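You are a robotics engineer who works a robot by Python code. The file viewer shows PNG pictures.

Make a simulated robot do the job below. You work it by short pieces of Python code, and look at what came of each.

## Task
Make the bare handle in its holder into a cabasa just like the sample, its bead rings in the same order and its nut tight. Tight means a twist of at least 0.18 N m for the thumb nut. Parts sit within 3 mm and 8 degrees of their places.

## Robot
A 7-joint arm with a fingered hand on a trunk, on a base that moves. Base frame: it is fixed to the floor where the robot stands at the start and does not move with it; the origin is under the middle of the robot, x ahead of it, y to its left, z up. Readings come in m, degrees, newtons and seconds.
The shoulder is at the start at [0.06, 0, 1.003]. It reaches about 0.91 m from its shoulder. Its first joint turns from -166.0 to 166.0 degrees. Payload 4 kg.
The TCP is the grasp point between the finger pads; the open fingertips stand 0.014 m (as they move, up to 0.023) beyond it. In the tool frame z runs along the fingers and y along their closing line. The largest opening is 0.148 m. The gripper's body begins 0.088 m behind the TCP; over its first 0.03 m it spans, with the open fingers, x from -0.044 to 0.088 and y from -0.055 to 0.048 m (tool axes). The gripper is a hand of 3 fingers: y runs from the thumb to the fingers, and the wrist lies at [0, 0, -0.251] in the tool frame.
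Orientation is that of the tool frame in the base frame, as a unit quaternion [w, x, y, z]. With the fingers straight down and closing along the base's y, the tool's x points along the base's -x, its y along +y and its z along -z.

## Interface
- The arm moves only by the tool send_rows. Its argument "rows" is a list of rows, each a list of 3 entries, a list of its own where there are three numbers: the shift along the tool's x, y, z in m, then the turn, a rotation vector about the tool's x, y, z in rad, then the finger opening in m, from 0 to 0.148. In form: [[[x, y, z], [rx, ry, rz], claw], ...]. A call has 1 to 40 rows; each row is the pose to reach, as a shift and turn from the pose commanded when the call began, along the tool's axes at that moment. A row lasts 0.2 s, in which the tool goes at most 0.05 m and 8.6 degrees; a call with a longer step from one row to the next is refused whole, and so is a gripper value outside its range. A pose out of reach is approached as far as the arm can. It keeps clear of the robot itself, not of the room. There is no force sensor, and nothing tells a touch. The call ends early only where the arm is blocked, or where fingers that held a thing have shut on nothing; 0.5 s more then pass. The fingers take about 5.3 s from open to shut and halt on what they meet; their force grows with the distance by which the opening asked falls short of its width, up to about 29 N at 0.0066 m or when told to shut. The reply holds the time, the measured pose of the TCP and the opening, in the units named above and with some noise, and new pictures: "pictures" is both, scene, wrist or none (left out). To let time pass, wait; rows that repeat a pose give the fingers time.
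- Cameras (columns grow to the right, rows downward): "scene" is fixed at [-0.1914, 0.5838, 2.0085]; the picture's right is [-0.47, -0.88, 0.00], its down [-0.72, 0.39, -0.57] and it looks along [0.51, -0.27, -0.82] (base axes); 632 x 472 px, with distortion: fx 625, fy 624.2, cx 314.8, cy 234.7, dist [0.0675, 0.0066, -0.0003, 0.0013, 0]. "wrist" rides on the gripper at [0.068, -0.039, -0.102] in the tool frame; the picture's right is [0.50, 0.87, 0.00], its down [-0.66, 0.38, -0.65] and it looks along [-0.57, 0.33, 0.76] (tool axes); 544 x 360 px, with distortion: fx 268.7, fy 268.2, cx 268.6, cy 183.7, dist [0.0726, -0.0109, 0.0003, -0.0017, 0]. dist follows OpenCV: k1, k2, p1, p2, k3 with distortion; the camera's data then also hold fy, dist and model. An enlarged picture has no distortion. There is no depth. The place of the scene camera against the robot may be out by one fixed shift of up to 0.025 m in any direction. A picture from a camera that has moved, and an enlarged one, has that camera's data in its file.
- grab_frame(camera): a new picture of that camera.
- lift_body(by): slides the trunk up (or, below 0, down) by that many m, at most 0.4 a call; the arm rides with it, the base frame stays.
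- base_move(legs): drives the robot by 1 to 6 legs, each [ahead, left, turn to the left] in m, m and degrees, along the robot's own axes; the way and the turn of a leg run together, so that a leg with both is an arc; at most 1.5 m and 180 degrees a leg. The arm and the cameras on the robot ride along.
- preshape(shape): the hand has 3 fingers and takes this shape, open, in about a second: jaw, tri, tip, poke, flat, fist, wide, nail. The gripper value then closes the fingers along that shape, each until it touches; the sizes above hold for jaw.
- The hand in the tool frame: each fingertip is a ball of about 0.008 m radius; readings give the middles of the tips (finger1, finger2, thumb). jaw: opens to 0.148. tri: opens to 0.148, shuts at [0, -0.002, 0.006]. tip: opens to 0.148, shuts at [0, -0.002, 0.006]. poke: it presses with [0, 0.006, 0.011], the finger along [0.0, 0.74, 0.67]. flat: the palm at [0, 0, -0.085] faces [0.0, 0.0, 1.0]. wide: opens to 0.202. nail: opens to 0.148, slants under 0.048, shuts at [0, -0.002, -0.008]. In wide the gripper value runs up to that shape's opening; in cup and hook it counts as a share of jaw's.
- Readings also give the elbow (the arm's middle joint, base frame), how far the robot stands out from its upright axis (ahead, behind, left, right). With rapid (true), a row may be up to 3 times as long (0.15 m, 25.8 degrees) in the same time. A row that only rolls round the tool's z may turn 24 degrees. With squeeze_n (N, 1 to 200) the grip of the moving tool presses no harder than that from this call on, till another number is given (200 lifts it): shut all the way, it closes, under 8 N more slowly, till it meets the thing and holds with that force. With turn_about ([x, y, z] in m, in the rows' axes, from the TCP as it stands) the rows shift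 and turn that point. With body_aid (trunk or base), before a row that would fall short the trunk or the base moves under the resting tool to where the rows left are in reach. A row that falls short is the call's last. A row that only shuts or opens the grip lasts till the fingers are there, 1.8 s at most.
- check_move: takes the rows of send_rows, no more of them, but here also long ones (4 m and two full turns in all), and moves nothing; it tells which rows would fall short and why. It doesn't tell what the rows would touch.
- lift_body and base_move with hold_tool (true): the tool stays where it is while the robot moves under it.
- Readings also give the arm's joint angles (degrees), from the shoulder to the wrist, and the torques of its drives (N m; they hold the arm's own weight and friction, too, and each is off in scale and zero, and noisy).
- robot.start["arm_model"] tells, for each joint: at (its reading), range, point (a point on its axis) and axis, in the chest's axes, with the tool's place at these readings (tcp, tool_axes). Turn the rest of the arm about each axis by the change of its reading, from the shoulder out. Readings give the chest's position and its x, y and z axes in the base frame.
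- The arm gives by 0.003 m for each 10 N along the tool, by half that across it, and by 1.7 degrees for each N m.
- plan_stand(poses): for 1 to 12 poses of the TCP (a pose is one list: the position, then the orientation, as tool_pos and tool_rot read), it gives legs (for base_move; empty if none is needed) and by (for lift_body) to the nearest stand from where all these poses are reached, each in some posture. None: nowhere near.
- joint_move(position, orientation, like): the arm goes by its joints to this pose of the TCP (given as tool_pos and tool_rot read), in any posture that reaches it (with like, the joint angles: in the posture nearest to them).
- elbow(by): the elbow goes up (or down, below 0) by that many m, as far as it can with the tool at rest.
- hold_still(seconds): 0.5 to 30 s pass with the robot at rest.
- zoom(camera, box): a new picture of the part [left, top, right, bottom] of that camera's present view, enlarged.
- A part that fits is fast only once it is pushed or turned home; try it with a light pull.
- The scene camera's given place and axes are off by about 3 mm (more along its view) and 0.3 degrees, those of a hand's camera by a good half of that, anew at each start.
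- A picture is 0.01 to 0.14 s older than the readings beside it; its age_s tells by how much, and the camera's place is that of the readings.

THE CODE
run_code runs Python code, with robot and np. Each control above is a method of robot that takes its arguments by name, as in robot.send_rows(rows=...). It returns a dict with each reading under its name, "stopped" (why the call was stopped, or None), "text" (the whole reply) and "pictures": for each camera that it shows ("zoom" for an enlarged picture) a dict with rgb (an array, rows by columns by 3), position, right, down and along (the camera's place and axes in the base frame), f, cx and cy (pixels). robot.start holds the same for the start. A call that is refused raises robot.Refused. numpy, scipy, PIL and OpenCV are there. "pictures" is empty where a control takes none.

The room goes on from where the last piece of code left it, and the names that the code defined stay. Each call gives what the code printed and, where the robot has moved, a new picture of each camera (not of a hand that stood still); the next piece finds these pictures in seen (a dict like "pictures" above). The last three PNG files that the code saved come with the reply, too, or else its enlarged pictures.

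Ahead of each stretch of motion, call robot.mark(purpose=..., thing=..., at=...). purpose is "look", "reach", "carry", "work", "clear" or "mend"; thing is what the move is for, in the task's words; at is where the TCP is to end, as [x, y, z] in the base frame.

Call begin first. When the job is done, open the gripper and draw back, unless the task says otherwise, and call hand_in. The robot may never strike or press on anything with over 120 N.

Request:
begin()

```text
The code runs in /workdir/runs/start0.
time: 0.0
tool_pos: [0.4399, -0.1589, 1.1867]
tool_rot: [0.0, 0.0, 1.0, 0.0]
grip_width: 0.1478
shape: jaw
fingertips: [[0.071, 0.0412, 0.0058], [-0.0711, 0.0411, 0.0054], [-0.0001, -0.0824, 0.0064]]
joint angles: [36.2, 12.6, 18.0, 64.0, -4.0, 104.0, -109.5]
joint torques: [-0.24, -8.8, 0.71, -7.03, -0.03, 0.04, 0.05]
elbow: [0.1545, -0.0549, 1.3247]
trunk travel left (down, up): [-0.438, 0.152]
robot x, y, heading: [0.0012, 0.0027, 0.2]
stands out: [0.523, 0.285, 0.336, 0.261]
chest position: [0.0002, -0.0003, 1.0021]
chest axes: [[1.0, 0.0, 0.0], [0.0, 1.0, 0.0], [0.0, 0.0, 1.0]]
at 0 s; pictures: scene, wrist
```

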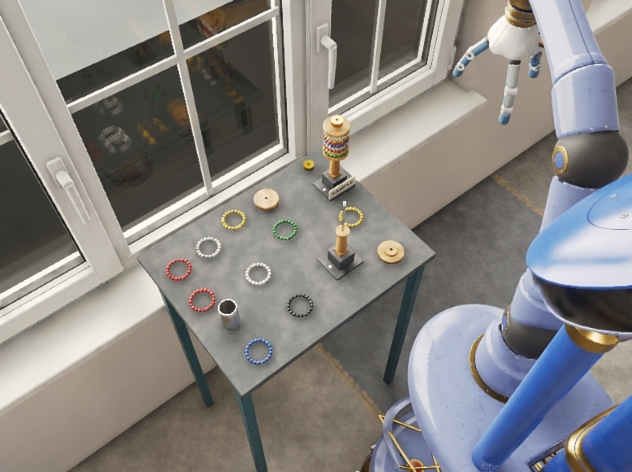

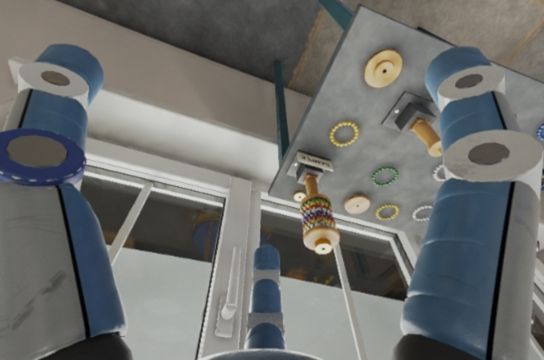

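```python
from PIL import Image
import json
print({k:(v if k!='pictures' else None) for k,v in robot.start.items()})
def Z(cam,box,name):
    r=robot.zoom(camera=cam,box=box)
    p=r['pictures']['zoom']
    Image.fromarray(p['rgb']).save(name+'.png')
    return p
zs=Z('scene',[290,105,390,205],'a')
zh=Z('scene',[310,190,410,290],'b')
zt=Z('scene',[130,140,440,400],'c')
print({k:(v if k!='rgb' else v.shape) for k,v in zs.items()})
```

```text
{'stopped': None, 'text': 'time: 0.0\ntool_pos: [0.4399, -0.1589, 1.1867]\ntool_rot: [0.0, 0.0, 1.0, 0.0]\ngrip_width: 0.1478\nshape: jaw\nfingertips: [[0.071, 0.0412, 0.0058], [-0.0711, 0.0411, 0.0054], [-0.0001, -0.0824, 0.0064]]\njoint angles: [36.2, 12.6, 18.0, 64.0, -4.0, 104.0, -109.5]\njoint torques: [-0.24, -8.8, 0.71, -7.03, -0.03, 0.04, 0.05]\nelbow: [0.1545, -0.0549, 1.3247]\ntrunk travel left (down, up): [-0.438, 0.152]\nrobot x, y, heading: [0.0012, 0.0027, 0.2]\nstands out: [0.523, 0.285, 0.336, 0.261]\nchest position: [0.0002, -0.0003, 1.0021]\nchest axes: [[1.0, 0.0, 0.0], [0.0, 1.0, 0.0], [0.0, 0.0, 1.0]]', 'time': 0.0, 'tool_pos': [0.4399, -0.1589, 1.1867], 'tool_rot': [0.0, 0.0, 1.0, 0.0], 'grip_width': 0.1478, 'shape': 'jaw', 'fingertips': [[0.071, 0.0412, 0.0058], [-0.0711, 0.0411, 0.0054], [-0.0001, -0.0824, 0.0064]], 'joint angles': [36.2, 12.6, 18.0, 64.0, -4.0, 104.0, -109.5], 'joint torques': [-0.24, -8.8, 0.71, -7.03, -0.03, 0.04, 0.05], 'elbow': [0.1545, -0.0549, 1.3247], 'trunk travel left (down, up)': [-0.438, 0.152], 'robot x, y, heading': [0.0012, 0.0027, 0.2], 'stands out': [0.523, 0.285, 0.336, 0.261], 'chest position': [0.0002, -0.0003, 1.0021], 'chest axes': [[1.0, 0.0, 0.0], [0.0, 1.0, 0.0], [0.0, 0.0, 1.0]], 'pictures': None, 'arm_model': {'at': [36.16, 12.6, 18.01, 63.96, -3.95, 103.98, -109.47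], 'range': [[-164.0, 164.0], [-84.0, 118.0], [-147.0, 147.0], [2.0, 147.0], [-164.0, 164.0], [-115.0, 115.0], [-172.0, 172.0]], 'point': [[0.06, 0.0, -0.1617], [0.06, 0.0, 0.0002], [0.0777, -0.013, 0.0987], [0.1532, -0.0542, 0.3211], [0.2387, -0.0872, 0.3815], [0.4398, -0.1585, 0.4347], [0.4399, -0.1585, 0.3647]], 'axis': [[0.0, 0.0, -1.0], [0.5901, 0.8073, 0.0], [0.1761, -0.1287, 0.9759], [0.3175, 0.9458, 0.0675], [0.9145, -0.3243, 0.242], [0.3341, 0.9426, 0.0006], [0.0006, 0.0005, -1.0]], 'slides': [False, False, False, False, False, False, False], 'tcp': [0.44, -0.1584, 0.1841], 'tool_axes': [[-1.0, 0.0008, -0.0006], [0.0008, 1.0, 0.0005], [0.0006, 0.0005, -1.0]]}}
{'position': array([-0.1914,  0.5838,  2.0085]), 'right': array([-0.4747, -0.8801,  0.    ]), 'down': array([-0.7203,  0.3885, -0.5746]), 'along': array([ 0.5057, -0.2728, -0.8184]), 'f': 2957.6, 'cx': 196.9, 'cy': 612.6, 'age_s': 0.091, 'rgb': (472, 632, 3)}
at 0 s; pictures: a.png, b.png, c.png
```

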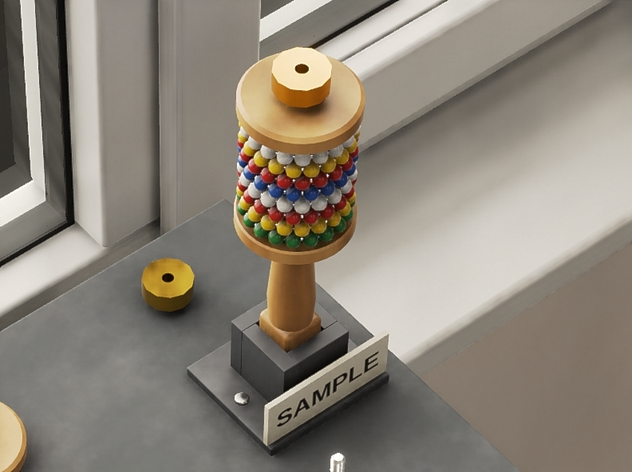

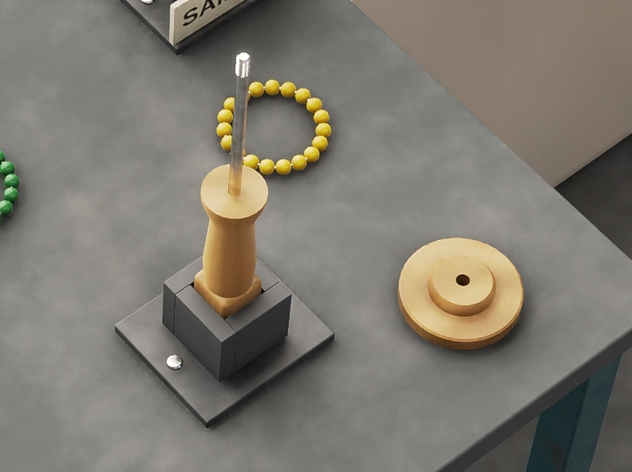

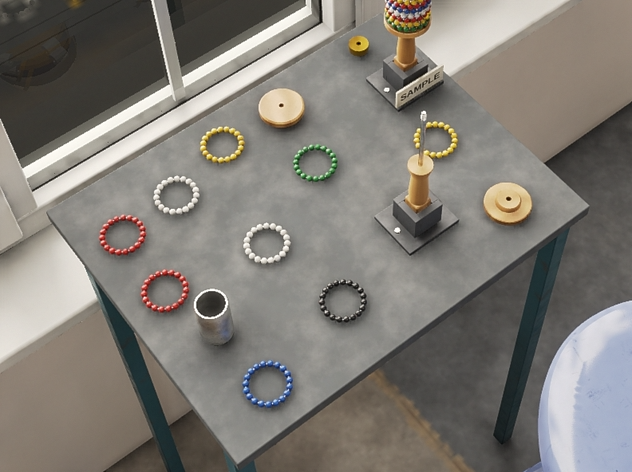

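```python
z1=Z('scene',[315,108,360,170],'a')
z2=Z('scene',[240,180,295,220],'b')
z3=Z('scene',[185,280,260,340],'c')
```

```text
at 0 s; pictures: a.png, b.png, c.png
```

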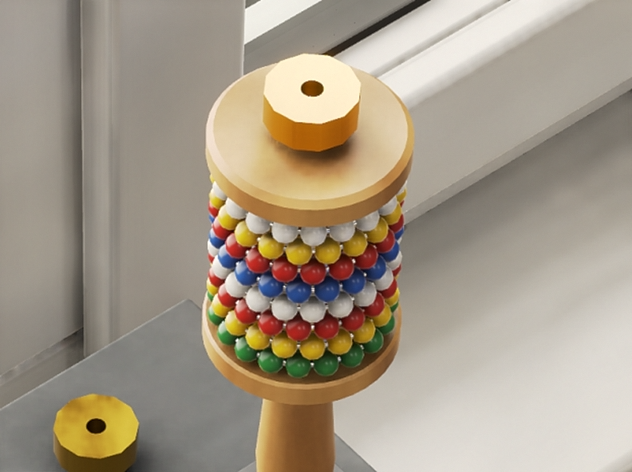

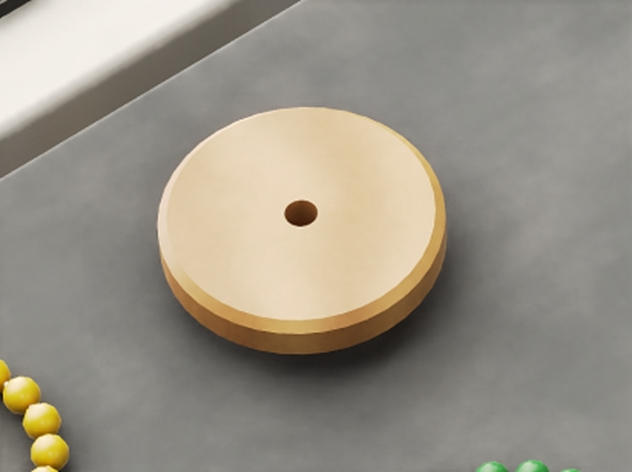

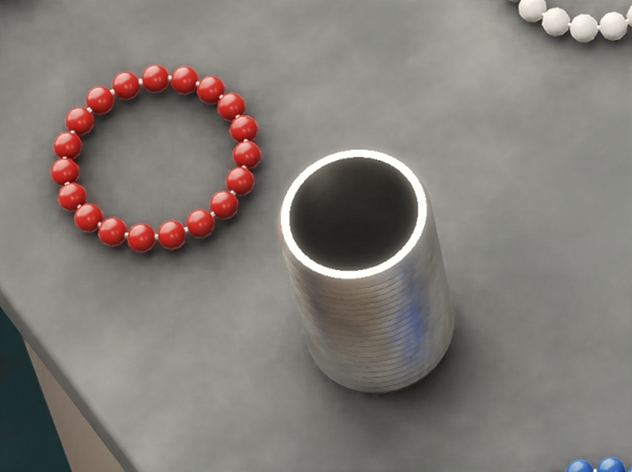

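```python
w1=Z('wrist',[270,140,370,260],'a')
w2=Z('wrist',[350,40,450,170],'b')
w3=Z('wrist',[330,150,440,240],'c')
print({k:(v if k!='rgb' else v.shape) for k,v in w1.items()})
```

```text
{'position': array([ 0.3726, -0.1984,  1.2899]), 'right': array([-0.4994,  0.8664,  0.0013]), 'down': array([0.6552, 0.3766, 0.6548]), 'along': array([ 0.5668,  0.3279, -0.7558]), 'f': 805.0, 'cx': 119.3, 'cy': 130.7, 'age_s': 0.105, 'rgb': (358, 544, 3)}
at 0 s; pictures: a.png, b.png, c.png
```

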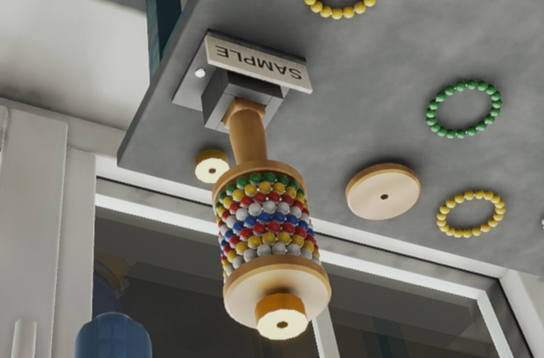

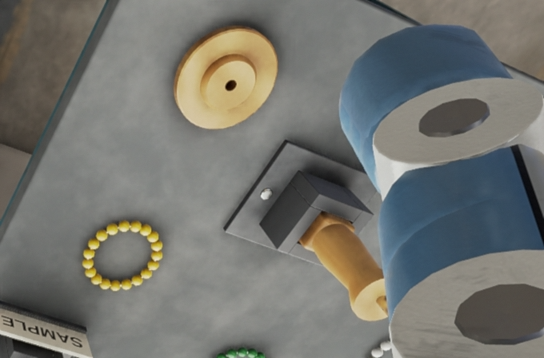

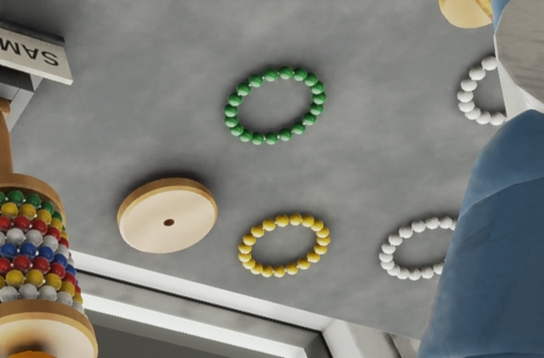

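```python
def ray(p,u,v):
    d=np.array(p['along'])+np.array(p['right'])*(u-p['cx'])/p['f']+np.array(p['down'])*(v-p['cy'])/p.get('fy',p['f'])
    return np.array(p['position'],float),d/np.linalg.norm(d)
def tri(rs):
    A=np.zeros((3,3));b=np.zeros(3)
    for o,d in rs:
        M=np.eye(3)-np.outer(d,d);A+=M;b+=M@o
    x=np.linalg.solve(A,b)
    return x,[np.round((np.eye(3)-np.outer(d,d))@(x-o),4) for o,d in rs]
def onz(r,z):
    o,d=r;return o+d*(z-o[2])/d[2]
np.set_printoptions(precision=4,suppress=True)
pairs={'nut':((zs,168,277),(w1,212,170)),'snut':((zs,301,68),(w1,282,324)),'top':((z2,301,213),(w3,169,222)),'bot':((zh,462,280),(w2,231,86)),
'yel1':((zh,274,127),(w2,122,255)),'green':((zt,315.5,162.5),(w3,275,106)),'yel2':((zt,222,144.5),(w3,284,246))}
for k,(a,b) in pairs.items():
    print(k,*tri([ray(*a),ray(*b)]))
print(robot.start['pictures']['wrist'].keys())
```

```text
nut [0.7369 0.0971 0.8154] [array([-0.006 , -0.0002, -0.0046]), array([0.006 , 0.0002, 0.0046])]
snut [0.6582 0.0685 1.0247] [array([-0.0048,  0.0005, -0.0044]), array([ 0.0048, -0.0005,  0.0044])]
top [0.6879 0.2395 0.8172] [array([-0.0057, -0.0005, -0.0041]), array([0.0057, 0.0005, 0.0041])]
bot [0.418  0.0525 0.8206] [array([-0.0054, -0.0024, -0.0017]), array([0.0054, 0.0024, 0.0017])]
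yel1 [0.5486 0.0809 0.8053] [array([-0.0063, -0.0017, -0.0032]), array([0.0063, 0.0017, 0.0032])]
green [0.5905 0.2376 0.8058] [array([-0.006 , -0.0011, -0.0036]), array([0.006 , 0.0011, 0.0036])]
yel2 [0.6752 0.3327 0.8046] [array([-0.0058, -0.0005, -0.0041]), array([0.0058, 0.0005, 0.0041])]
dict_keys(['position', 'right', 'down', 'along', 'f', 'cx', 'cy', 'fy', 'dist', 'model', 'age_s', 'rgb'])
at 0 s; pictures: none, as the robot has not moved
```

```python
h1=Z('scene',[440,0,560,130],'a')
h2=Z('scene',[445,45,490,85],'b')
h3=Z('scene',[480,90,530,130],'c')
```

```text
at 0 s; pictures: a.png, b.png, c.png
```

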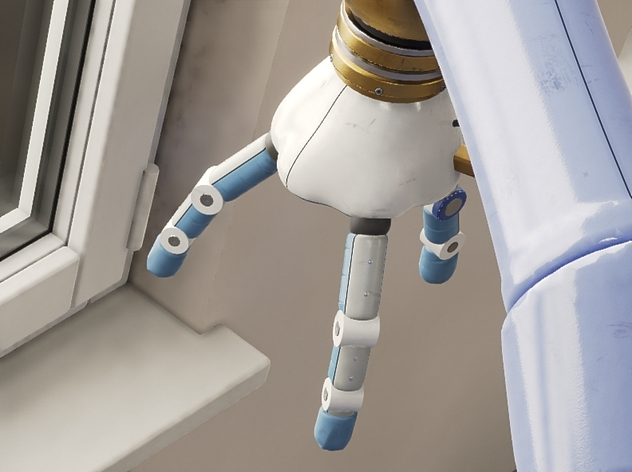

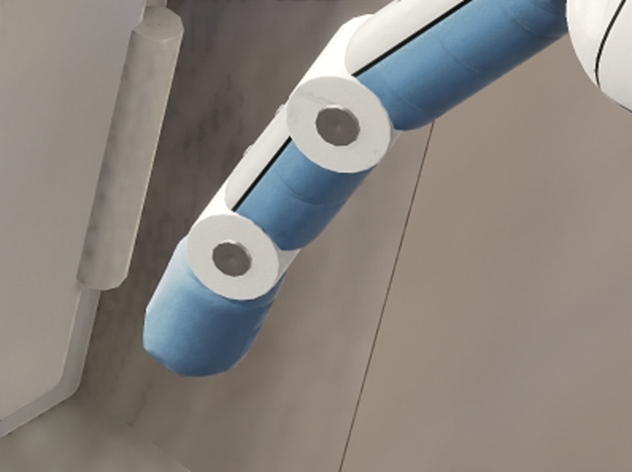

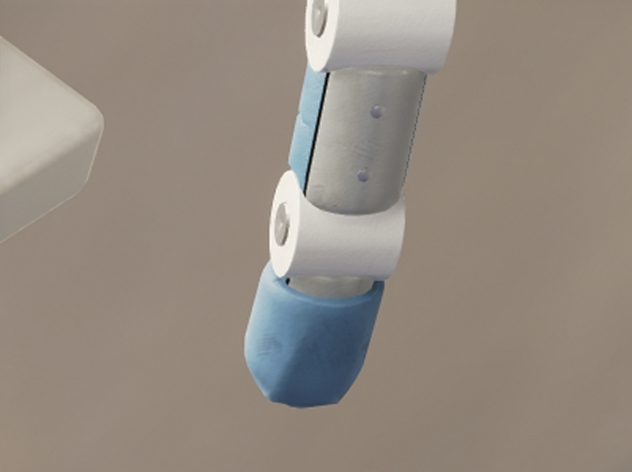

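```python
from scipy.spatial.transform import Rotation as Rot
from scipy.optimize import least_squares
def proj(p,X,shift=np.zeros(3)):
    d=np.array(X)-(np.array(p['position'])+shift)
    z=d@p['along']
    return np.stack([p['cx']+p['f']*(d@p['right'])/z,p['cy']+p.get('fy',p['f'])*(d@p['down'])/z],-1)
def Rq(q): return Rot.from_quat([q[1],q[2],q[3],q[0]]).as_matrix()
s=robot.start
R0=Rq(s['tool_rot']);tips=np.array(s['tool_pos'])+np.array(s['fingertips'])@R0.T
print(tips,proj(h1,tips))
obs=np.array([[334,432],[163,262],[436,267]])
keys=list(pairs)
def res(x):
    sh=x[:3];r=list(((proj(h1,tips,sh)-obs)/h1['f']*1.25/0.002).ravel())
    for i,k in enumerate(keys):
        X=x[3+3*i:6+3*i];a,b=pairs[k]
        r+=list((proj(a[0],X,sh)-a[1:])/a[0]['f']*1.5/0.001)+list((proj(b[0],X)-b[1:])/b[0]['f']*.6/0.001)
    return r
x0=np.concatenate([np.zeros(3)]+[tri([ray(*a),ray(*b)])[0] for a,b in pairs.values()])
f=least_squares(res,x0);print(f.x[:3],np.round(f.fun,1))
for i,k in enumerate(keys):print(k,f.x[3+3*i:6+3*i])
SH=f.x[:3]
```

```text
[[ 0.3689 -0.1177  1.1809]
 [ 0.511  -0.1178  1.1813]
 [ 0.44   -0.2413  1.1803]] [[345.248  452.4618]
 [177.8831 283.2799]
 [445.9856 289.6487]]
[-0.0029 -0.0119 -0.0185] [-0.6 -0.5 -0.1 -0.6 -0.4 -0.2  0.2  0.5 -0.2  0.5 -0.1 -0.5  0.2 -0.4
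  0.   0.1 -0.   0.1 -0.  -0.   0.  -0.   0.3  0.4 -0.1  0.5  0.1  0.1
 -0.1  0.2  0.   0.1 -0.   0.1]
nut [0.7261 0.0925 0.8183]
snut [0.6477 0.0638 1.0255]
top [0.678  0.233  0.8197]
bot [0.4126 0.0499 0.8192]
yel1 [0.5415 0.0774 0.8058]
green [0.5823 0.2317 0.8077]
yel2 [0.6655 0.325  0.8073]
at 0 s; pictures: none, as the robot has not moved
```

```python
import cv2
def S(p):
    q=dict(p);q['position']=np.array(p['position'])+SH;return q
def ZS(c,h=40):
    r=robot.zoom(camera='scene',box=[int(c[0]-h*1.33),int(c[1]-h),int(c[0]+h*1.33),int(c[1]+h)])
    return r['pictures']['zoom']
ringpx={'green':(285,229),'yelA':(351,216),'yelB':(234,220),'whiteB':(208,247),'whiteA':(258,274),'redB':(179,269),'redA':(202,300),'blue':(259,351),'black':(300,305)}
ringz={k:ZS(c,24) for k,c in ringpx.items()}
im=np.vstack([np.hstack([cv2.resize(ringz[k]['rgb'],(421,315)) for k in list(ringpx)[3*i:3*i+3]]) for i in range(3)])
Image.fromarray(im).save('a.png')
hz=ZS((343,240),44);Image.fromarray(cv2.resize(hz['rgb'],None,fx=2,fy=2,interpolation=cv2.INTER_CUBIC)).save('b.png')
bz=ZS((391,251),20);Image.fromarray(bz['rgb']).save('c.png')
```

```text
at 0 s; pictures: a.png, b.png, c.png
```

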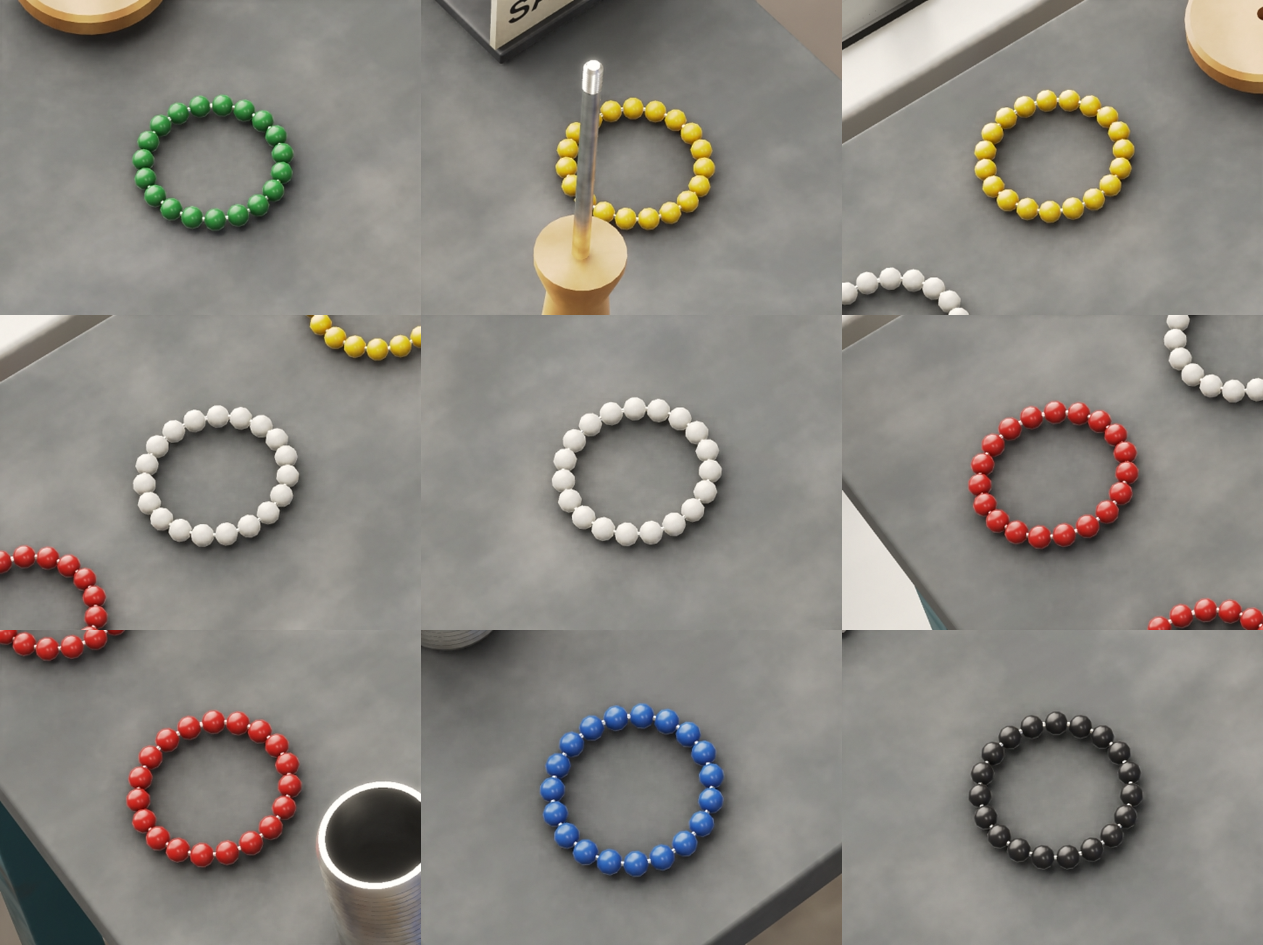

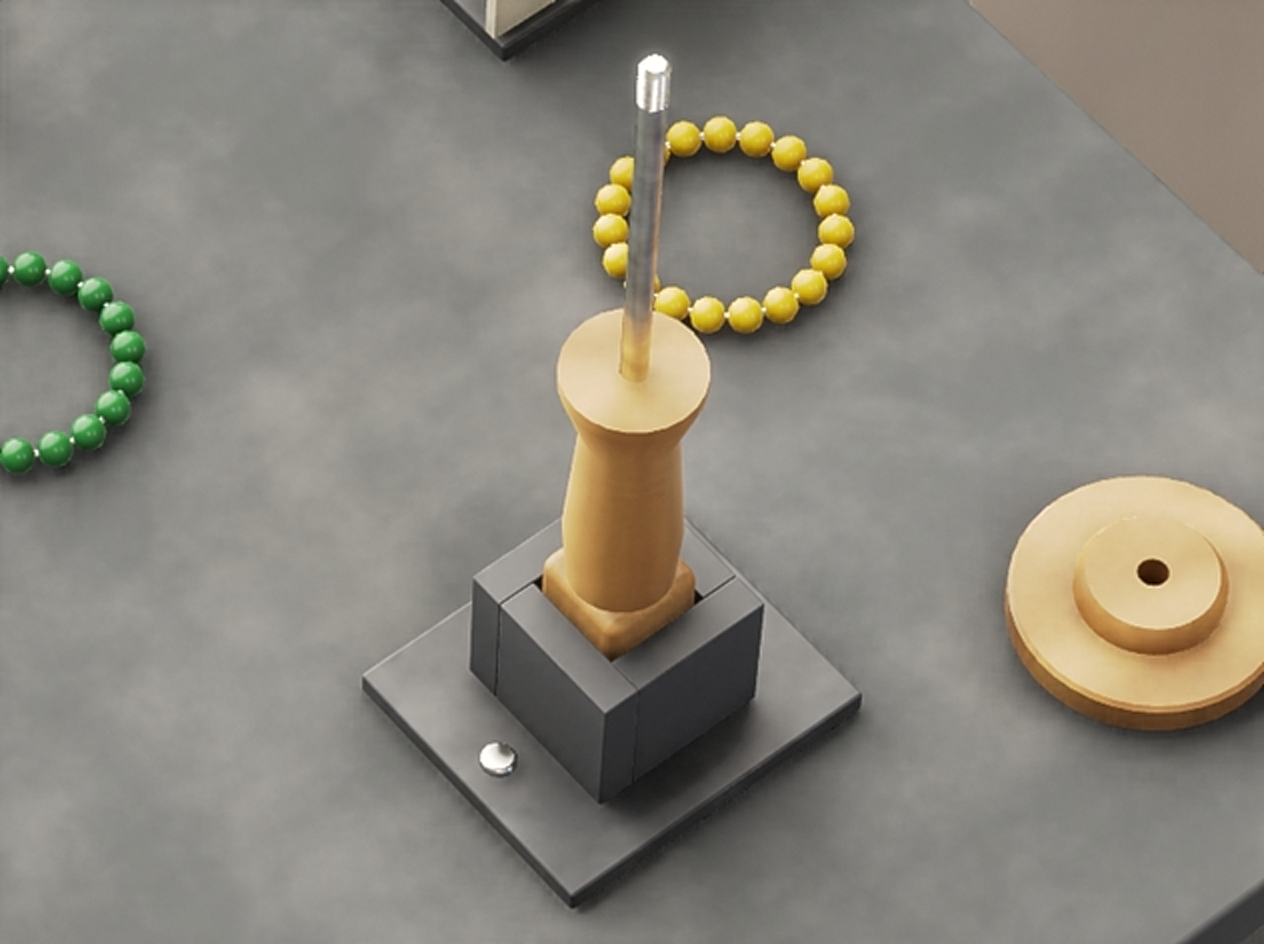

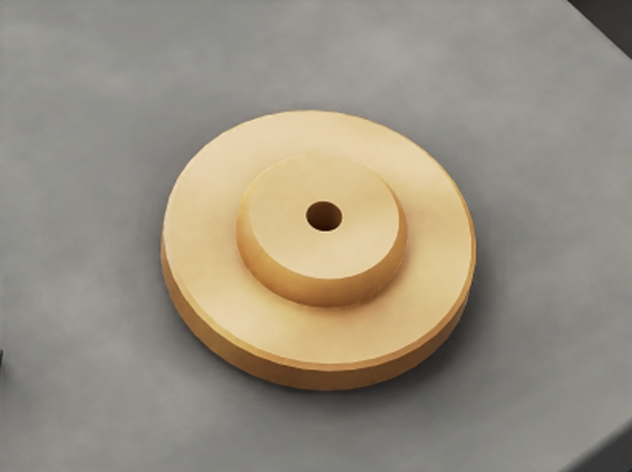

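```python
from scipy.ndimage import map_coordinates,gaussian_filter
from scipy.optimize import minimize
ZT=0.802; ZB=ZT+0.004
def ringmask(rgb,k):
    hsv=cv2.cvtColor(rgb,cv2.COLOR_RGB2HSV).astype(float)
    if k.startswith('white'): return (hsv[...,2]>160)
    if k=='black': return hsv[...,2]<55
    return hsv[...,1]>90
def circ(c,r,n=60,ph=0):
    a=ph+np.arange(n)*2*np.pi/n
    return np.array(c)+r*np.stack([np.cos(a),np.sin(a),0*a],1)
rings={}
for k,p in ringz.items():
    q=S(p);m=gaussian_filter(ringmask(p['rgb'],k).astype(float),9)
    c0=onz(ray(q,320,240),ZB);best=None
    for ph in np.arange(4)*2*np.pi/19/4:
        def cost(x):
            uv=proj(q,circ([x[0]/1e3,x[1]/1e3,ZB],x[2]/1e3,19,x[3]/25))
            return -map_coordinates(m,[uv[:,1],uv[:,0]],order=1).mean()
        x0=np.array([c0[0]*1e3,c0[1]*1e3,26,ph*25])
        r=minimize(cost,x0,method='Nelder-Mead',options=dict(initial_simplex=np.vstack([x0,x0+np.eye(4)])))
        if best is None or r.fun<best.fun:best=r
    rings[k]=np.array([best.x[0]/1e3,best.x[1]/1e3,best.x[2]/1e3,np.degrees(best.x[3]/25)%(360/19)]);print(k,rings[k],best.fun)
H=S(hz)
# holder plate corners (top)
for z in (0.808,):
    P=[onz(ray(H,u/2,v/2),z) for u,v in [(362,677),(572,894),(861,695)]];print(P,(P[0]+P[2])/2)
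c=(P[0]+P[2])/2
def onaxis(p,u,v,c):
    x,e=tri([ray(p,u,v),(np.array([c[0],c[1],0.]),np.array([0,0,1.]))]);return x[2],e[0]*2
def scale(p,X):return ((np.array(X)-p['position'])@p['along'])/p['f']
print('shoulder',onaxis(H,634/2,371/2,c),'tip',onaxis(H,654/2,65/2,c),'thread',onaxis(H,652/2,100/2,c),'block',onaxis(H,618/2,590/2,c))
print('rod dia',29/2*scale(H,[c[0],c[1],.97]),'thread',33/2*scale(H,[c[0],c[1],1.01]),'shoulder',153/2*scale(H,[c[0],c[1],.92]))
print('plate thick',onaxis(H,572/2,908/2,P[1]))
```

```text
green [0.5822 0.2317 0.0248 3.2359] -0.6798360182414042
yelA [0.5414 0.0778 0.0249 9.8123] -0.7133279104943127
yelB [0.6649 0.3245 0.0247 0.9178] -0.7733518790311692
whiteB [ 0.6221  0.4074  0.0249 13.6588] -0.8144743826985807
whiteA [ 0.5043  0.3376  0.0248 14.1727] -0.83909585252767
redB [ 0.5976  0.4882  0.0247 15.2823] -0.8255447297917518
redA [ 0.5005  0.4725  0.0247 15.8416] -0.833378437712986
blue [0.3349 0.4165 0.0248 5.5808] -0.8082893697816977
black [ 0.3868  0.2936  0.0246 10.0932] -0.6807116036257507
[array([0.4744, 0.2048, 0.808 ]), array([0.4075, 0.1921, 0.808 ]), array([0.4209, 0.115 , 0.808 ])] [0.4477 0.1599 0.808 ]
shoulder (np.float64(0.9218230401303978), array([ 0.0004,  0.0006, -0.    ])) tip (np.float64(1.0187724353100802), array([0.0004, 0.0006, 0.    ])) thread (np.float64(1.0082872124926927), array([ 0.0004,  0.0006, -0.    ])) block (np.float64(0.8443594661265481), array([0.    , 0.0002, 0.    ]))
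rod dia 0.005501344176441973 thread 0.006099019072321727 shoulder 0.029958161599331817
plate thick (np.float64(0.8024365033501102), array([0.    , 0.0002, 0.    ]))
at 0 s; pictures: none, as the robot has not moved
```

```python
B=S(bz)
cb=onz(ray(B,324,216),0.820);sc=scale(B,cb);print('bot',cb,'hole',36*sc,'boss top',150*sc,'boss',171*sc,'disc',315*sc)
print(' disc top',onaxis(B,320,237,cb),' disc bottom c',onaxis(B,316,261,cb))
T=S(z2);ct=onz(ray(T,301,213),0.820);sc=scale(T,ct);print('top',ct,'hole',33*sc,'disc',289*sc,'face',268*sc)
U=S(z3)
cu=onz(ray(U,381,329),ZT);print('tube bottom',cu,148*scale(U,cu));zz,e=onaxis(U,354,214,cu);print(zz,e);cu2=onz(ray(U,354,214),zz);sc=scale(U,cu2);print(147*sc,129*sc)
Q=S(z1);cs=onz(ray(Q,312,88),1.0255);sc=scale(Q,cs);print('snut',cs,98*sc,23*sc)
print('top face',onaxis(Q,310,135,cs),'lower disc top',onaxis(Q,302,313,cs))
P=[onz(ray(S(zs),u,v),.808) for u,v in [(187,367),(272,449),(389,374)]];cs2=(P[0]+P[2])/2;print(cs2,onaxis(Q,312,88,cs2),onaxis(Q,310,135,cs2),onaxis(Q,302,313,cs2))
nz=ZS((309,165),14);Image.fromarray(nz['rgb']).save('a.png')
uz=ZS((229,314),22);Image.fromarray(uz['rgb']).save('b.png')
print('bead',35/2*scale(H,[.54,.078,.806]))
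print('table',[onz(ray(S(zt),u,v),ZT) for u,v in [(48,213),(238,462),(588,207)]])
```

```text
bot [0.4118 0.0499 0.82  ] hole 0.0068531477397632086 boss top 0.02855478224901337 boss 0.032552451763875244 disc 0.059965042722928075
 disc top (np.float64(0.8127593450756171), array([-0., -0., -0.]))  disc bottom c (np.float64(0.804444077255339), array([0., 0., 0.]))
top [0.6779 0.2331 0.82  ] hole 0.006839924716996396 disc 0.059901158885210866 face 0.05554847951984952
tube bottom [0.4259 0.4389 0.802 ] 0.03978219498822606
0.8663855994768737 [0. 0. 0.]
0.03793915632371636 0.03329354534530211
snut [0.6466 0.0638 1.0255] 0.027786686611225006 0.00652136522508342
top face (np.float64(1.006914783282445), array([-0., -0.,  0.])) lower disc top (np.float64(0.9325656836336169), array([-0.0002, -0.0002, -0.    ]))
[0.6486 0.0637 0.808 ] (np.float64(1.0238310770168841), array([0.0004, 0.0008, 0.    ])) (np.float64(1.0052136711520867), array([0.0004, 0.0008, 0.    ])) (np.float64(0.9307356675289634), array([ 0.0002,  0.0004, -0.    ]))
bead 0.0077005342931061324
table [array([0.6752, 0.5577, 0.802 ]), array([0.2703, 0.4833, 0.802 ]), array([ 0.3637, -0.0387,  0.802 ])]
at 0 s; pictures: a.png, b.png
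```

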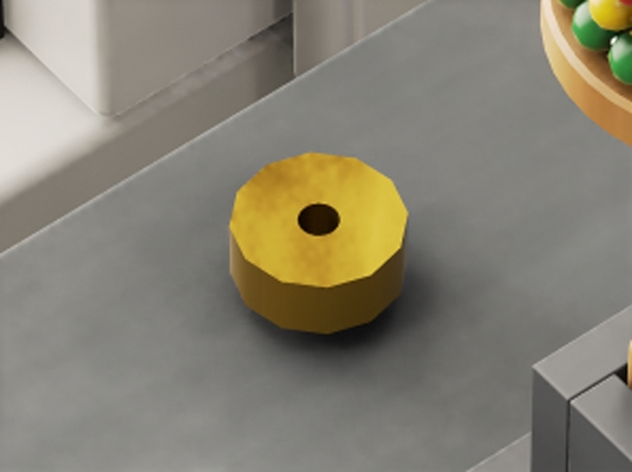

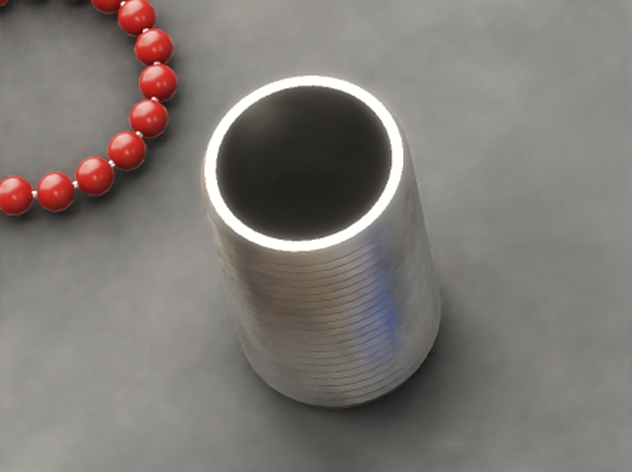

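```python
def Ryaw(y): return Rot.from_euler('z',y,degrees=True).as_matrix()@np.diag([-1.,1,-1])
def Qof(R):
    q=Rot.from_matrix(R).as_quat();return [float(q[3]),float(q[0]),float(q[1]),float(q[2])]
N=S(nz);cn=onz(ray(N,319,219),0.8195);print('nut',cn,180*scale(N,cn),42*scale(N,cn),onaxis(N,318,266,cn))
poses=[[cn[0],cn[1],.83]+Qof(Ryaw(180)),[cn[0],cn[1]+.03,.88]+Qof(Ryaw(180)),[.5976,.4882,.82]+Qof(Ryaw(30)),[.5976,.4882,.87]+Qof(Ryaw(30)),[.665,.3245,.87]+Qof(Ryaw(30)),[.335,.4165,.82]+Qof(Ryaw(30)),[.412,.05,.82]+Qof(Ryaw(30)),[.448,.16,1.11]+Qof(Ryaw(30)),[.448,.16,.95]+Qof(Ryaw(30))]
poses=[[float(v) for v in p] for p in poses]
print(robot.plan_stand(poses=poses)['text'])
rb=Z('scene',[340,230,632,472],'a')
wz=Z('scene',[230,10,450,200],'b')
AM=robot.start['arm_model'];P=np.array(AM['point']);print(np.linalg.norm(P[3]-P[1]),np.linalg.norm(P[5]-P[3]))
```

```text
nut [0.7253 0.0931 0.8195] 0.028010137775352096 0.006535698814248822 (np.float64(0.808479393837205), array([-0.0002, -0.0002,  0.    ]))
legs: [[0.075, 0.225, 0.0]]
by: 0.1
0.3385272367181111 0.3254581539921838
at 0 s; pictures: scene, wrist, a.png, b.png
```

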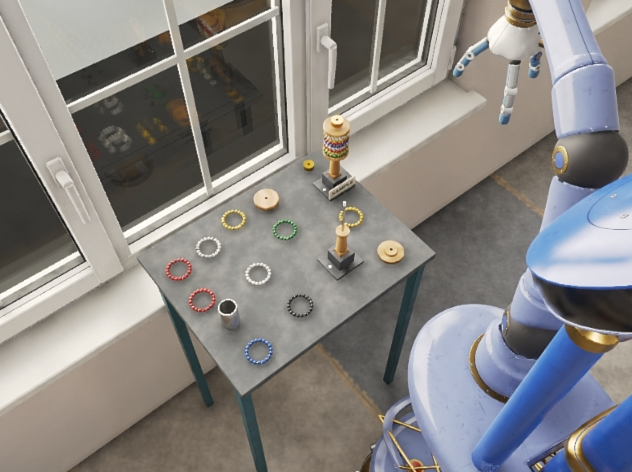

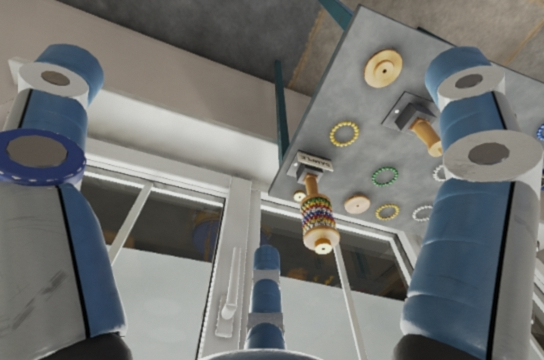

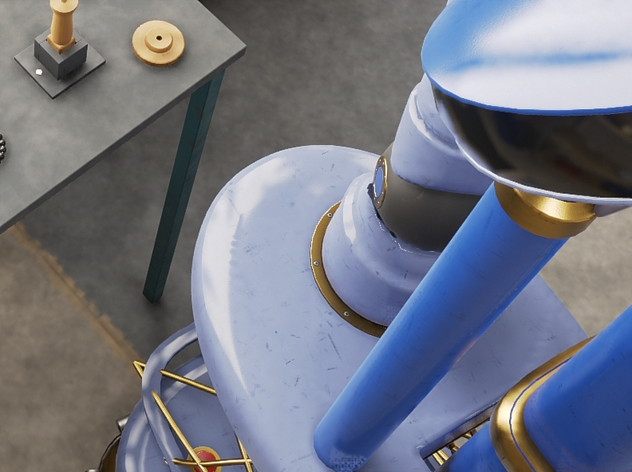

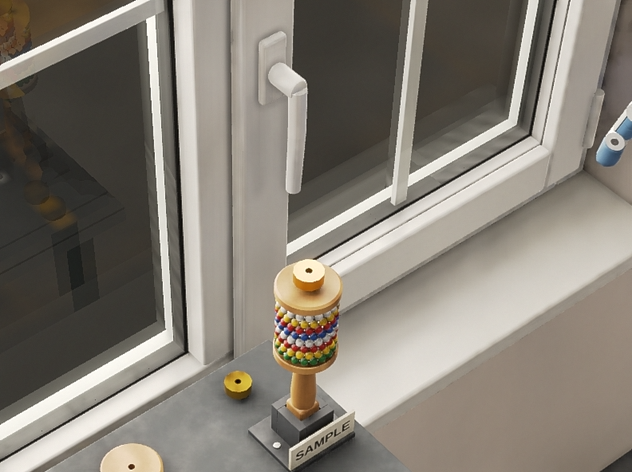

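```python
RB=S(rb)
ringpts=[(340,202),(318,228),(311,262),(325,300),(350,323),(380,337)]
for z in (0.75,0.78,0.8,0.82,0.84):
    P=np.array([onz(ray(RB,*u),z) for u in ringpts]);print(z,np.linalg.norm(P[:,:2]-[0.06,0],axis=1))
out=[(380,154),(325,145),(270,153),(225,185),(200,230),(191,280),(196,330),(215,390),(245,450)]
print(np.array([onz(ray(RB,*u),.78) for u in out]))
print('base',np.array([onz(ray(RB,*u),.25) for u in [(195,323),(155,350),(135,400),(117,460)]]))
print('leg',onz(ray(RB,152,300),0))
w4=Z('wrist',[190,170,310,350],'a')
def FK(q,chest):
    R=np.eye(3);t=np.zeros(3);pts=[]
    for i in range(7):
        a=np.array(AM['axis'][i]);a=a/np.linalg.norm(a);p=np.array(AM['point'][i])
        pts.append(R@p+t+chest)
        Ri=Rot.from_rotvec(a*np.radians(q[i]-AM['at'][i])).as_matrix()
        t=R@(p-Ri@p)+t;R=R@Ri
    return R@np.array(AM['tcp'])+t+chest,R@np.array(AM['tool_axes']).T,np.array(pts)
lo,hi=np.array(AM['range']).T
def IK(p,R,chest,q0):
    def r(q):
        a,b,_=FK(q,chest);return np.concatenate([(a-p)*1000,Rot.from_matrix(b@R.T).as_rotvec()*300,(q-q0)*0.002])
    f=least_squares(r,np.clip(q0,lo+.1,hi-.1),bounds=(lo,hi));return f.x,np.linalg.norm(f.fun[:6])
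for ch in ([.05,.11,1.05],):
    for k,p in list({k:[v[0],v[1],.82] for k,v in rings.items()}.items())+[('nut',[.7253,.093,.835]),('bot',[.412,.05,.82]),('hi',[.448,.16,1.11]),('lo',[.448,.16,.95])]:
        print(k,*IK(np.array(p),Ryaw(30),np.array(ch),np.array([-20,30,0,80,0,70,-90.])))
```

```text
0.75 [0.1148 0.0936 0.0717 0.0489 0.0367 0.0405]
0.78 [0.102  0.0863 0.0719 0.0582 0.0508 0.0519]
0.8 [0.0942 0.0828 0.0738 0.0655 0.0603 0.0603]
0.82 [0.0872 0.0807 0.077  0.0733 0.0697 0.0689]
0.84 [0.0813 0.0799 0.0813 0.0816 0.0792 0.0778]
[[ 0.185  -0.1006  0.78  ]
 [ 0.2231 -0.0537  0.78  ]
 [ 0.244   0.0062  0.78  ]
 [ 0.2349  0.0725  0.78  ]
 [ 0.2031  0.126   0.78  ]
 [ 0.1602  0.1655  0.78  ]
 [ 0.1127  0.1906  0.78  ]
 [ 0.0525  0.2078  0.78  ]
 [-0.0095  0.2148  0.78  ]]
base [[0.2567 0.019  0.25  ]
 [0.2503 0.0923 0.25  ]
 [0.2024 0.1558 0.25  ]
 [0.1439 0.221  0.25  ]]
leg [ 0.3901 -0.0185  0.    ]
green [ -12.5627   39.7854    2.547    98.0339   -2.433    42.2308 -103.6769] 5.940765646897557e-05
yelA [   6.2862   33.1501    2.4899  111.2311   -2.3445   35.6629 -122.2943] 0.00010411463071782935
yelB [-20.0652  56.1207   2.0287  65.2382  -1.9783  58.6694 -97.7769] 4.280961353732048e-05
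whiteB [-29.0575  55.5999   2.0358  66.2881  -1.9843  58.1408 -88.7466] 3.8873799199066455e-05
whiteA [-27.8739  35.8084   2.7089 105.9625  -2.5667  38.284  -87.9122] 7.010202275518456e-05
redB [-36.9882  60.791    1.7776  55.8068  -1.7412  63.4211 -81.3681] 8.784589886547252e-05
redA [-41.2464  45.897    2.4246  85.8052  -2.3376  48.3437 -75.5119] 4.455582617258798e-05
blue [-50.9292  27.3634   3.2416 122.6879  -2.9886  30.0165 -63.6004] 0.00012511355668056993
black [-30.7737  22.3351   3.0805 132.5142  -2.7609  25.202  -83.8749] 0.00011421785032669546
nut [   2.3985   59.1871    1.7762   56.2274   -1.6949   64.6039 -120.7645] 9.363319314109992e-05
bot [  12.8878   19.8568    1.8033  137.2831   -1.589    22.8737 -129.724 ] 0.0001741378074083537
hi [ -15.0407   -3.2628   -6.3052  104.5606   -0.3671   78.6795 -111.1816] 5.4496782626977156e-05
lo [ -12.4963    5.9242   -4.2943  124.2399    0.5755   49.8505 -112.1436] 8.91126825211597e-05
at 0 s; pictures: a.png
```

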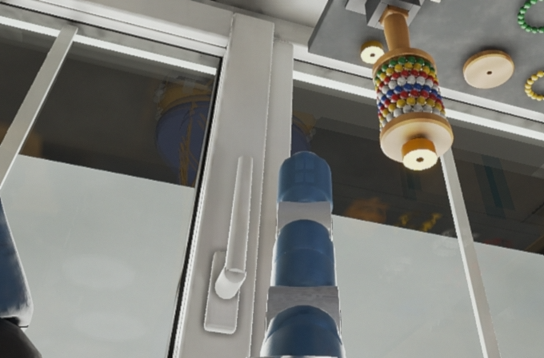

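```python
print(np.array([onz(ray(RB,*u),.82) for u in out]))
W=S(wz)
print('handle end',tri([ray(W,293,190),ray(w4,246,158)]))
print('handle top',tri([ray(W,297,90),ray(w4,235,275)]))
print('frame foot',tri([ray(W,236,356),ray(w4,274,23)]))
sc0=S(robot.start['pictures']['scene'])
for z in (1.3,1.4,1.5):print('head edge',z,onz(ray(RB,422,60),z),'neck',onz(ray(RB,545,205),z))
print('strut foot',onz(ray(RB,345,445),.83))
```

```text
[[ 0.1724 -0.0783  0.82  ]
 [ 0.2093 -0.033   0.82  ]
 [ 0.2295  0.0249  0.82  ]
 [ 0.2207  0.089   0.82  ]
 [ 0.19    0.1408  0.82  ]
 [ 0.1485  0.179   0.82  ]
 [ 0.1025  0.2032  0.82  ]
 [ 0.0443  0.2199  0.82  ]
 [-0.0156  0.2266  0.82  ]]
handle end (array([ 0.8172, -0.0176,  0.9481]), [array([-0.,  0., -0.]), array([ 0., -0.,  0.])])
handle top (array([ 0.8142, -0.0172,  1.0705]), [array([ 0.0006, -0.0004,  0.0009]), array([-0.0006,  0.0004, -0.0009])])
frame foot (array([0.8616, 0.0204, 0.6762]), [array([-0.0068, -0.0003, -0.0054]), array([0.0068, 0.0003, 0.0054])])
head edge 1.3 [0.0651 0.1195 1.3   ] neck [-0.0547  0.1211  1.3   ]
head edge 1.4 [0.0275 0.185  1.4   ] neck [-0.0749  0.1865  1.4   ]
head edge 1.5 [-0.0101  0.2506  1.5   ] neck [-0.0951  0.2518  1.5   ]
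strut foot [-0.0572  0.1458  0.83  ]
at 0 s; pictures: none, as the robot has not moved
```

```python
robot.mark(purpose='reach',thing='lower wooden disc of the cabasa',at=[0.49,-0.049,1.187])
r=robot.base_move(legs=[[0.05,0.11,0]]);print(r['text'])
g=robot.grab_frame(camera='wrist');print(g.keys(),g['text'])
print(np.array([robot.grab_frame(camera='wrist')['pictures']['wrist']['position'] for i in range(5)]))
```

```text
time: 1.4
tool_pos: [0.4908, -0.0472, 1.1871]
tool_rot: [0.0, 0.0, 1.0, 0.0]
grip_width: 0.1478
shape: jaw
fingertips: [[0.071, 0.0412, 0.0058], [-0.0711, 0.0411, 0.0054], [-0.0001, -0.0824, 0.0064]]
joint angles: [36.2, 12.6, 18.0, 64.0, -4.0, 104.0, -109.5]
joint torques: [-0.13, -8.91, 0.46, -6.74, -0.09, 0.05, 0.06]
elbow: [0.2042, 0.0527, 1.3275]
trunk travel left (down, up): [-0.438, 0.152]
robot x, y, heading: [0.0559, 0.1081, 0.0]
stands out: [0.523, 0.336, 0.336, 0.31]
chest position: [0.0516, 0.1099, 1.0038]
chest axes: [[1.0, 0.0, -0.0002], [0.0, 1.0, -0.0004], [0.0002, 0.0004, 1.0]]
dict_keys(['stopped', 'text', 'taken', 'pictures']) taken
[[ 0.4228 -0.0872  1.2879]
 [ 0.4228 -0.0872  1.2879]
 [ 0.4228 -0.0872  1.2879]
 [ 0.4228 -0.0872  1.2879]
 [ 0.4228 -0.0872  1.2879]]
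at 1 s; pictures: scene, wrist
```

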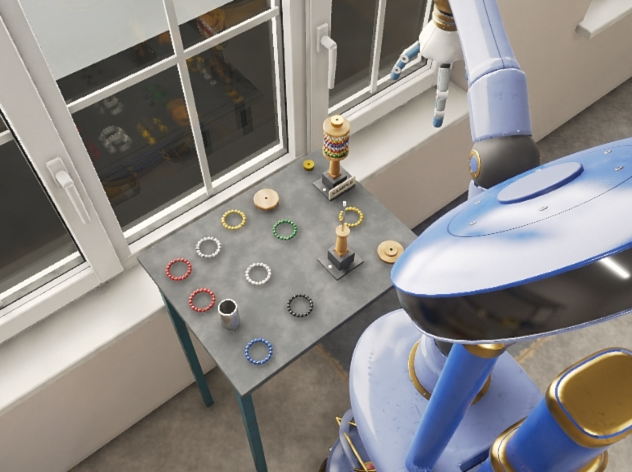

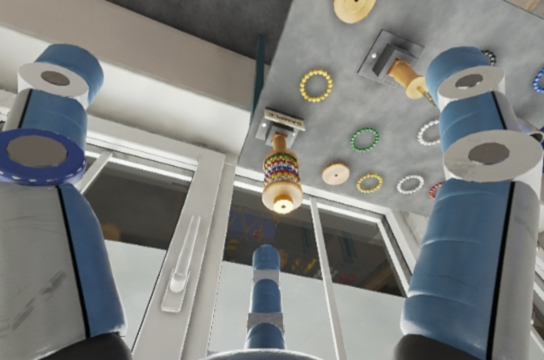

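```python
st={'r':r,'p':np.array(r['tool_pos']),'R':Rq(r['tool_rot']),'g':0.148}
LOG=[]
def show(r):
    R=Rq(r['tool_rot']);e=Rot.from_matrix(R@st['R'].T).as_rotvec(degrees=True)
    print('t',r['time'],'stopped',r['stopped'],'pos',r['tool_pos'],'err mm',np.round((np.array(r['tool_pos'])-st['p'])*1e3,1),'rot err',np.round(e,2),'grip',r['grip_width'])
    print('  tips',r['fingertips'],'\n  q',r['joint angles'],'tau',r['joint torques'],'chest',r['chest position'])
def mkrows(seq):
    p0,R0=st['p'],st['R']
    return [[[float(v) for v in R0.T@(np.array(p)-p0)],[float(v) for v in Rot.from_matrix(R0.T@R).as_rotvec()],float(g)] for p,R,g in seq]
def send(seq,quiet=False,**kw):
    r=robot.send_rows(rows=mkrows(seq),**kw)
    st.update(r=r,p=np.array(seq[-1][0],float),R=seq[-1][1],g=seq[-1][2])
    LOG.append((st['p'].copy(),st['R'].copy(),{k:v for k,v in r.items() if k!='pictures'}))
    if not quiet or r['stopped']:show(r)
    if r['stopped']:print(r['text'])
    return r
def path(wps,R=None,g=None,v=0.04,vs=0.012,ve=0.008,acc=0.012,rc=0.03,rot=(0,1),gw=(0,1),start=None):
    p0,R0,g0=start if start else (st['p'],st['R'],st['g'])
    R=R0 if R is None else R;g=g0 if g is None else g
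    P=[np.array(p0,float)]+[np.array(w,float) for w in wps];pts=[P[0]]
    for i in range(1,len(P)-1):
        a,b,c=P[i-1],P[i],P[i+1];la,lc=np.linalg.norm(b-a),np.linalg.norm(c-b)
        rr=rc[i-1] if hasattr(rc,'__len__') else rc
        A=b+(a-b)/la*min(rr,la*.5);C=b+(c-b)/lc*min(rr,lc*.5)
        pts+=[(1-t)**2*A+2*t*(1-t)*b+t*t*C for t in np.linspace(0,1,12)]
    pts=np.array(pts+[P[-1]]);s=np.concatenate([[0],np.cumsum(np.linalg.norm(np.diff(pts,axis=0),axis=1))]);L=max(s[-1],1e-6)
    rv=Rot.from_matrix(R0.T@R).as_rotvec();ang=np.degrees(np.linalg.norm(rv))
    if ang>1e-3:v=min(v,L*(rot[1]-rot[0])*8/ang)
    ss=np.linspace(0,L,400);vv=np.minimum(v,np.minimum(np.sqrt(vs**2+2*acc*ss),np.sqrt(ve**2+2*acc*(L-ss))))
    tt=np.concatenate([[0],np.cumsum(np.diff(ss)/vv[1:])]);n=int(np.ceil(tt[-1]))
    out=[]
    for k in range(1,n+1):
        x=np.interp(tt[-1]*k/n,tt,ss);u=x/L
        ur=np.clip((u-rot[0])/(rot[1]-rot[0]),0,1);ug=np.clip((k/n-gw[0])/(gw[1]-gw[0]),0,1)
        out.append((np.array([np.interp(x,s,pts[:,j]) for j in range(3)]),R0@Rot.from_rotvec(rv*ur).as_matrix(),g0+(g-g0)*ug))
    out[-1]=(P[-1],R,g)
    return out
def ZW(X,half,name=None):
    # enlarged wrist picture about the base point X
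    p=robot.grab_frame(camera='wrist')['pictures']['wrist']
    d=np.array(X)-p['position'];x,y=d@p['right']/(d@p['along']),d@p['down']/(d@p['along']);r2=x*x+y*y;k=1+.0726*r2-.0109*r2*r2
    u,v=p['cx']+p['f']*x*k,p['cy']+p['fy']*y*k
    u=np.clip(u,half*1.5,544-half*1.5);v=np.clip(v,half,360-half)
    q=robot.zoom(camera='wrist',box=[int(u-half*1.5),int(v-half),int(u+half*1.5),int(v+half)])['pictures']['zoom']
    q['tp']=np.array(st['r']['tool_pos']);q['tR']=Rq(st['r']['tool_rot'])
    if name:Image.fromarray(q['rgb']).save(name+'.png')
    return q
def ZSX(X,half,name=None):
    q=ZS(proj(sc0,X),half)
    if name:Image.fromarray(q['rgb']).save(name+'.png')
    return q
cal1=[ZW([*rings[k][:2],ZB],30) for k in ('yelA','green','yelB','whiteB')]
robot.mark(purpose='reach',thing='lower wooden disc',at=[0.412,0.05,0.825])
seq=path([[0.412,0.05,1.05]],R=Ryaw(30),g=0.115)
r=send(seq)
```

```text
t 3.4 stopped None pos [0.4119, 0.0483, 1.0501] err mm [-0.1 -1.7  0.1] rot err [-0.17  0.19  0.02] grip 0.1094
  tips [[0.0531, 0.0317, 0.0056], [-0.0532, 0.0313, 0.0065], [0.001, -0.064, 0.0063]] 
  q [33.6, -9.4, 19.5, 112.5, 3.0, 76.6, -135.1] tau [0.06, -4.28, -0.61, -7.64, 0.02, 0.11, 0.07] chest [0.0497, 0.1092, 1.0028]
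at 3 s; pictures: scene, wrist, 043_zoom.png, 045_zoom.png, 047_zoom.png
```

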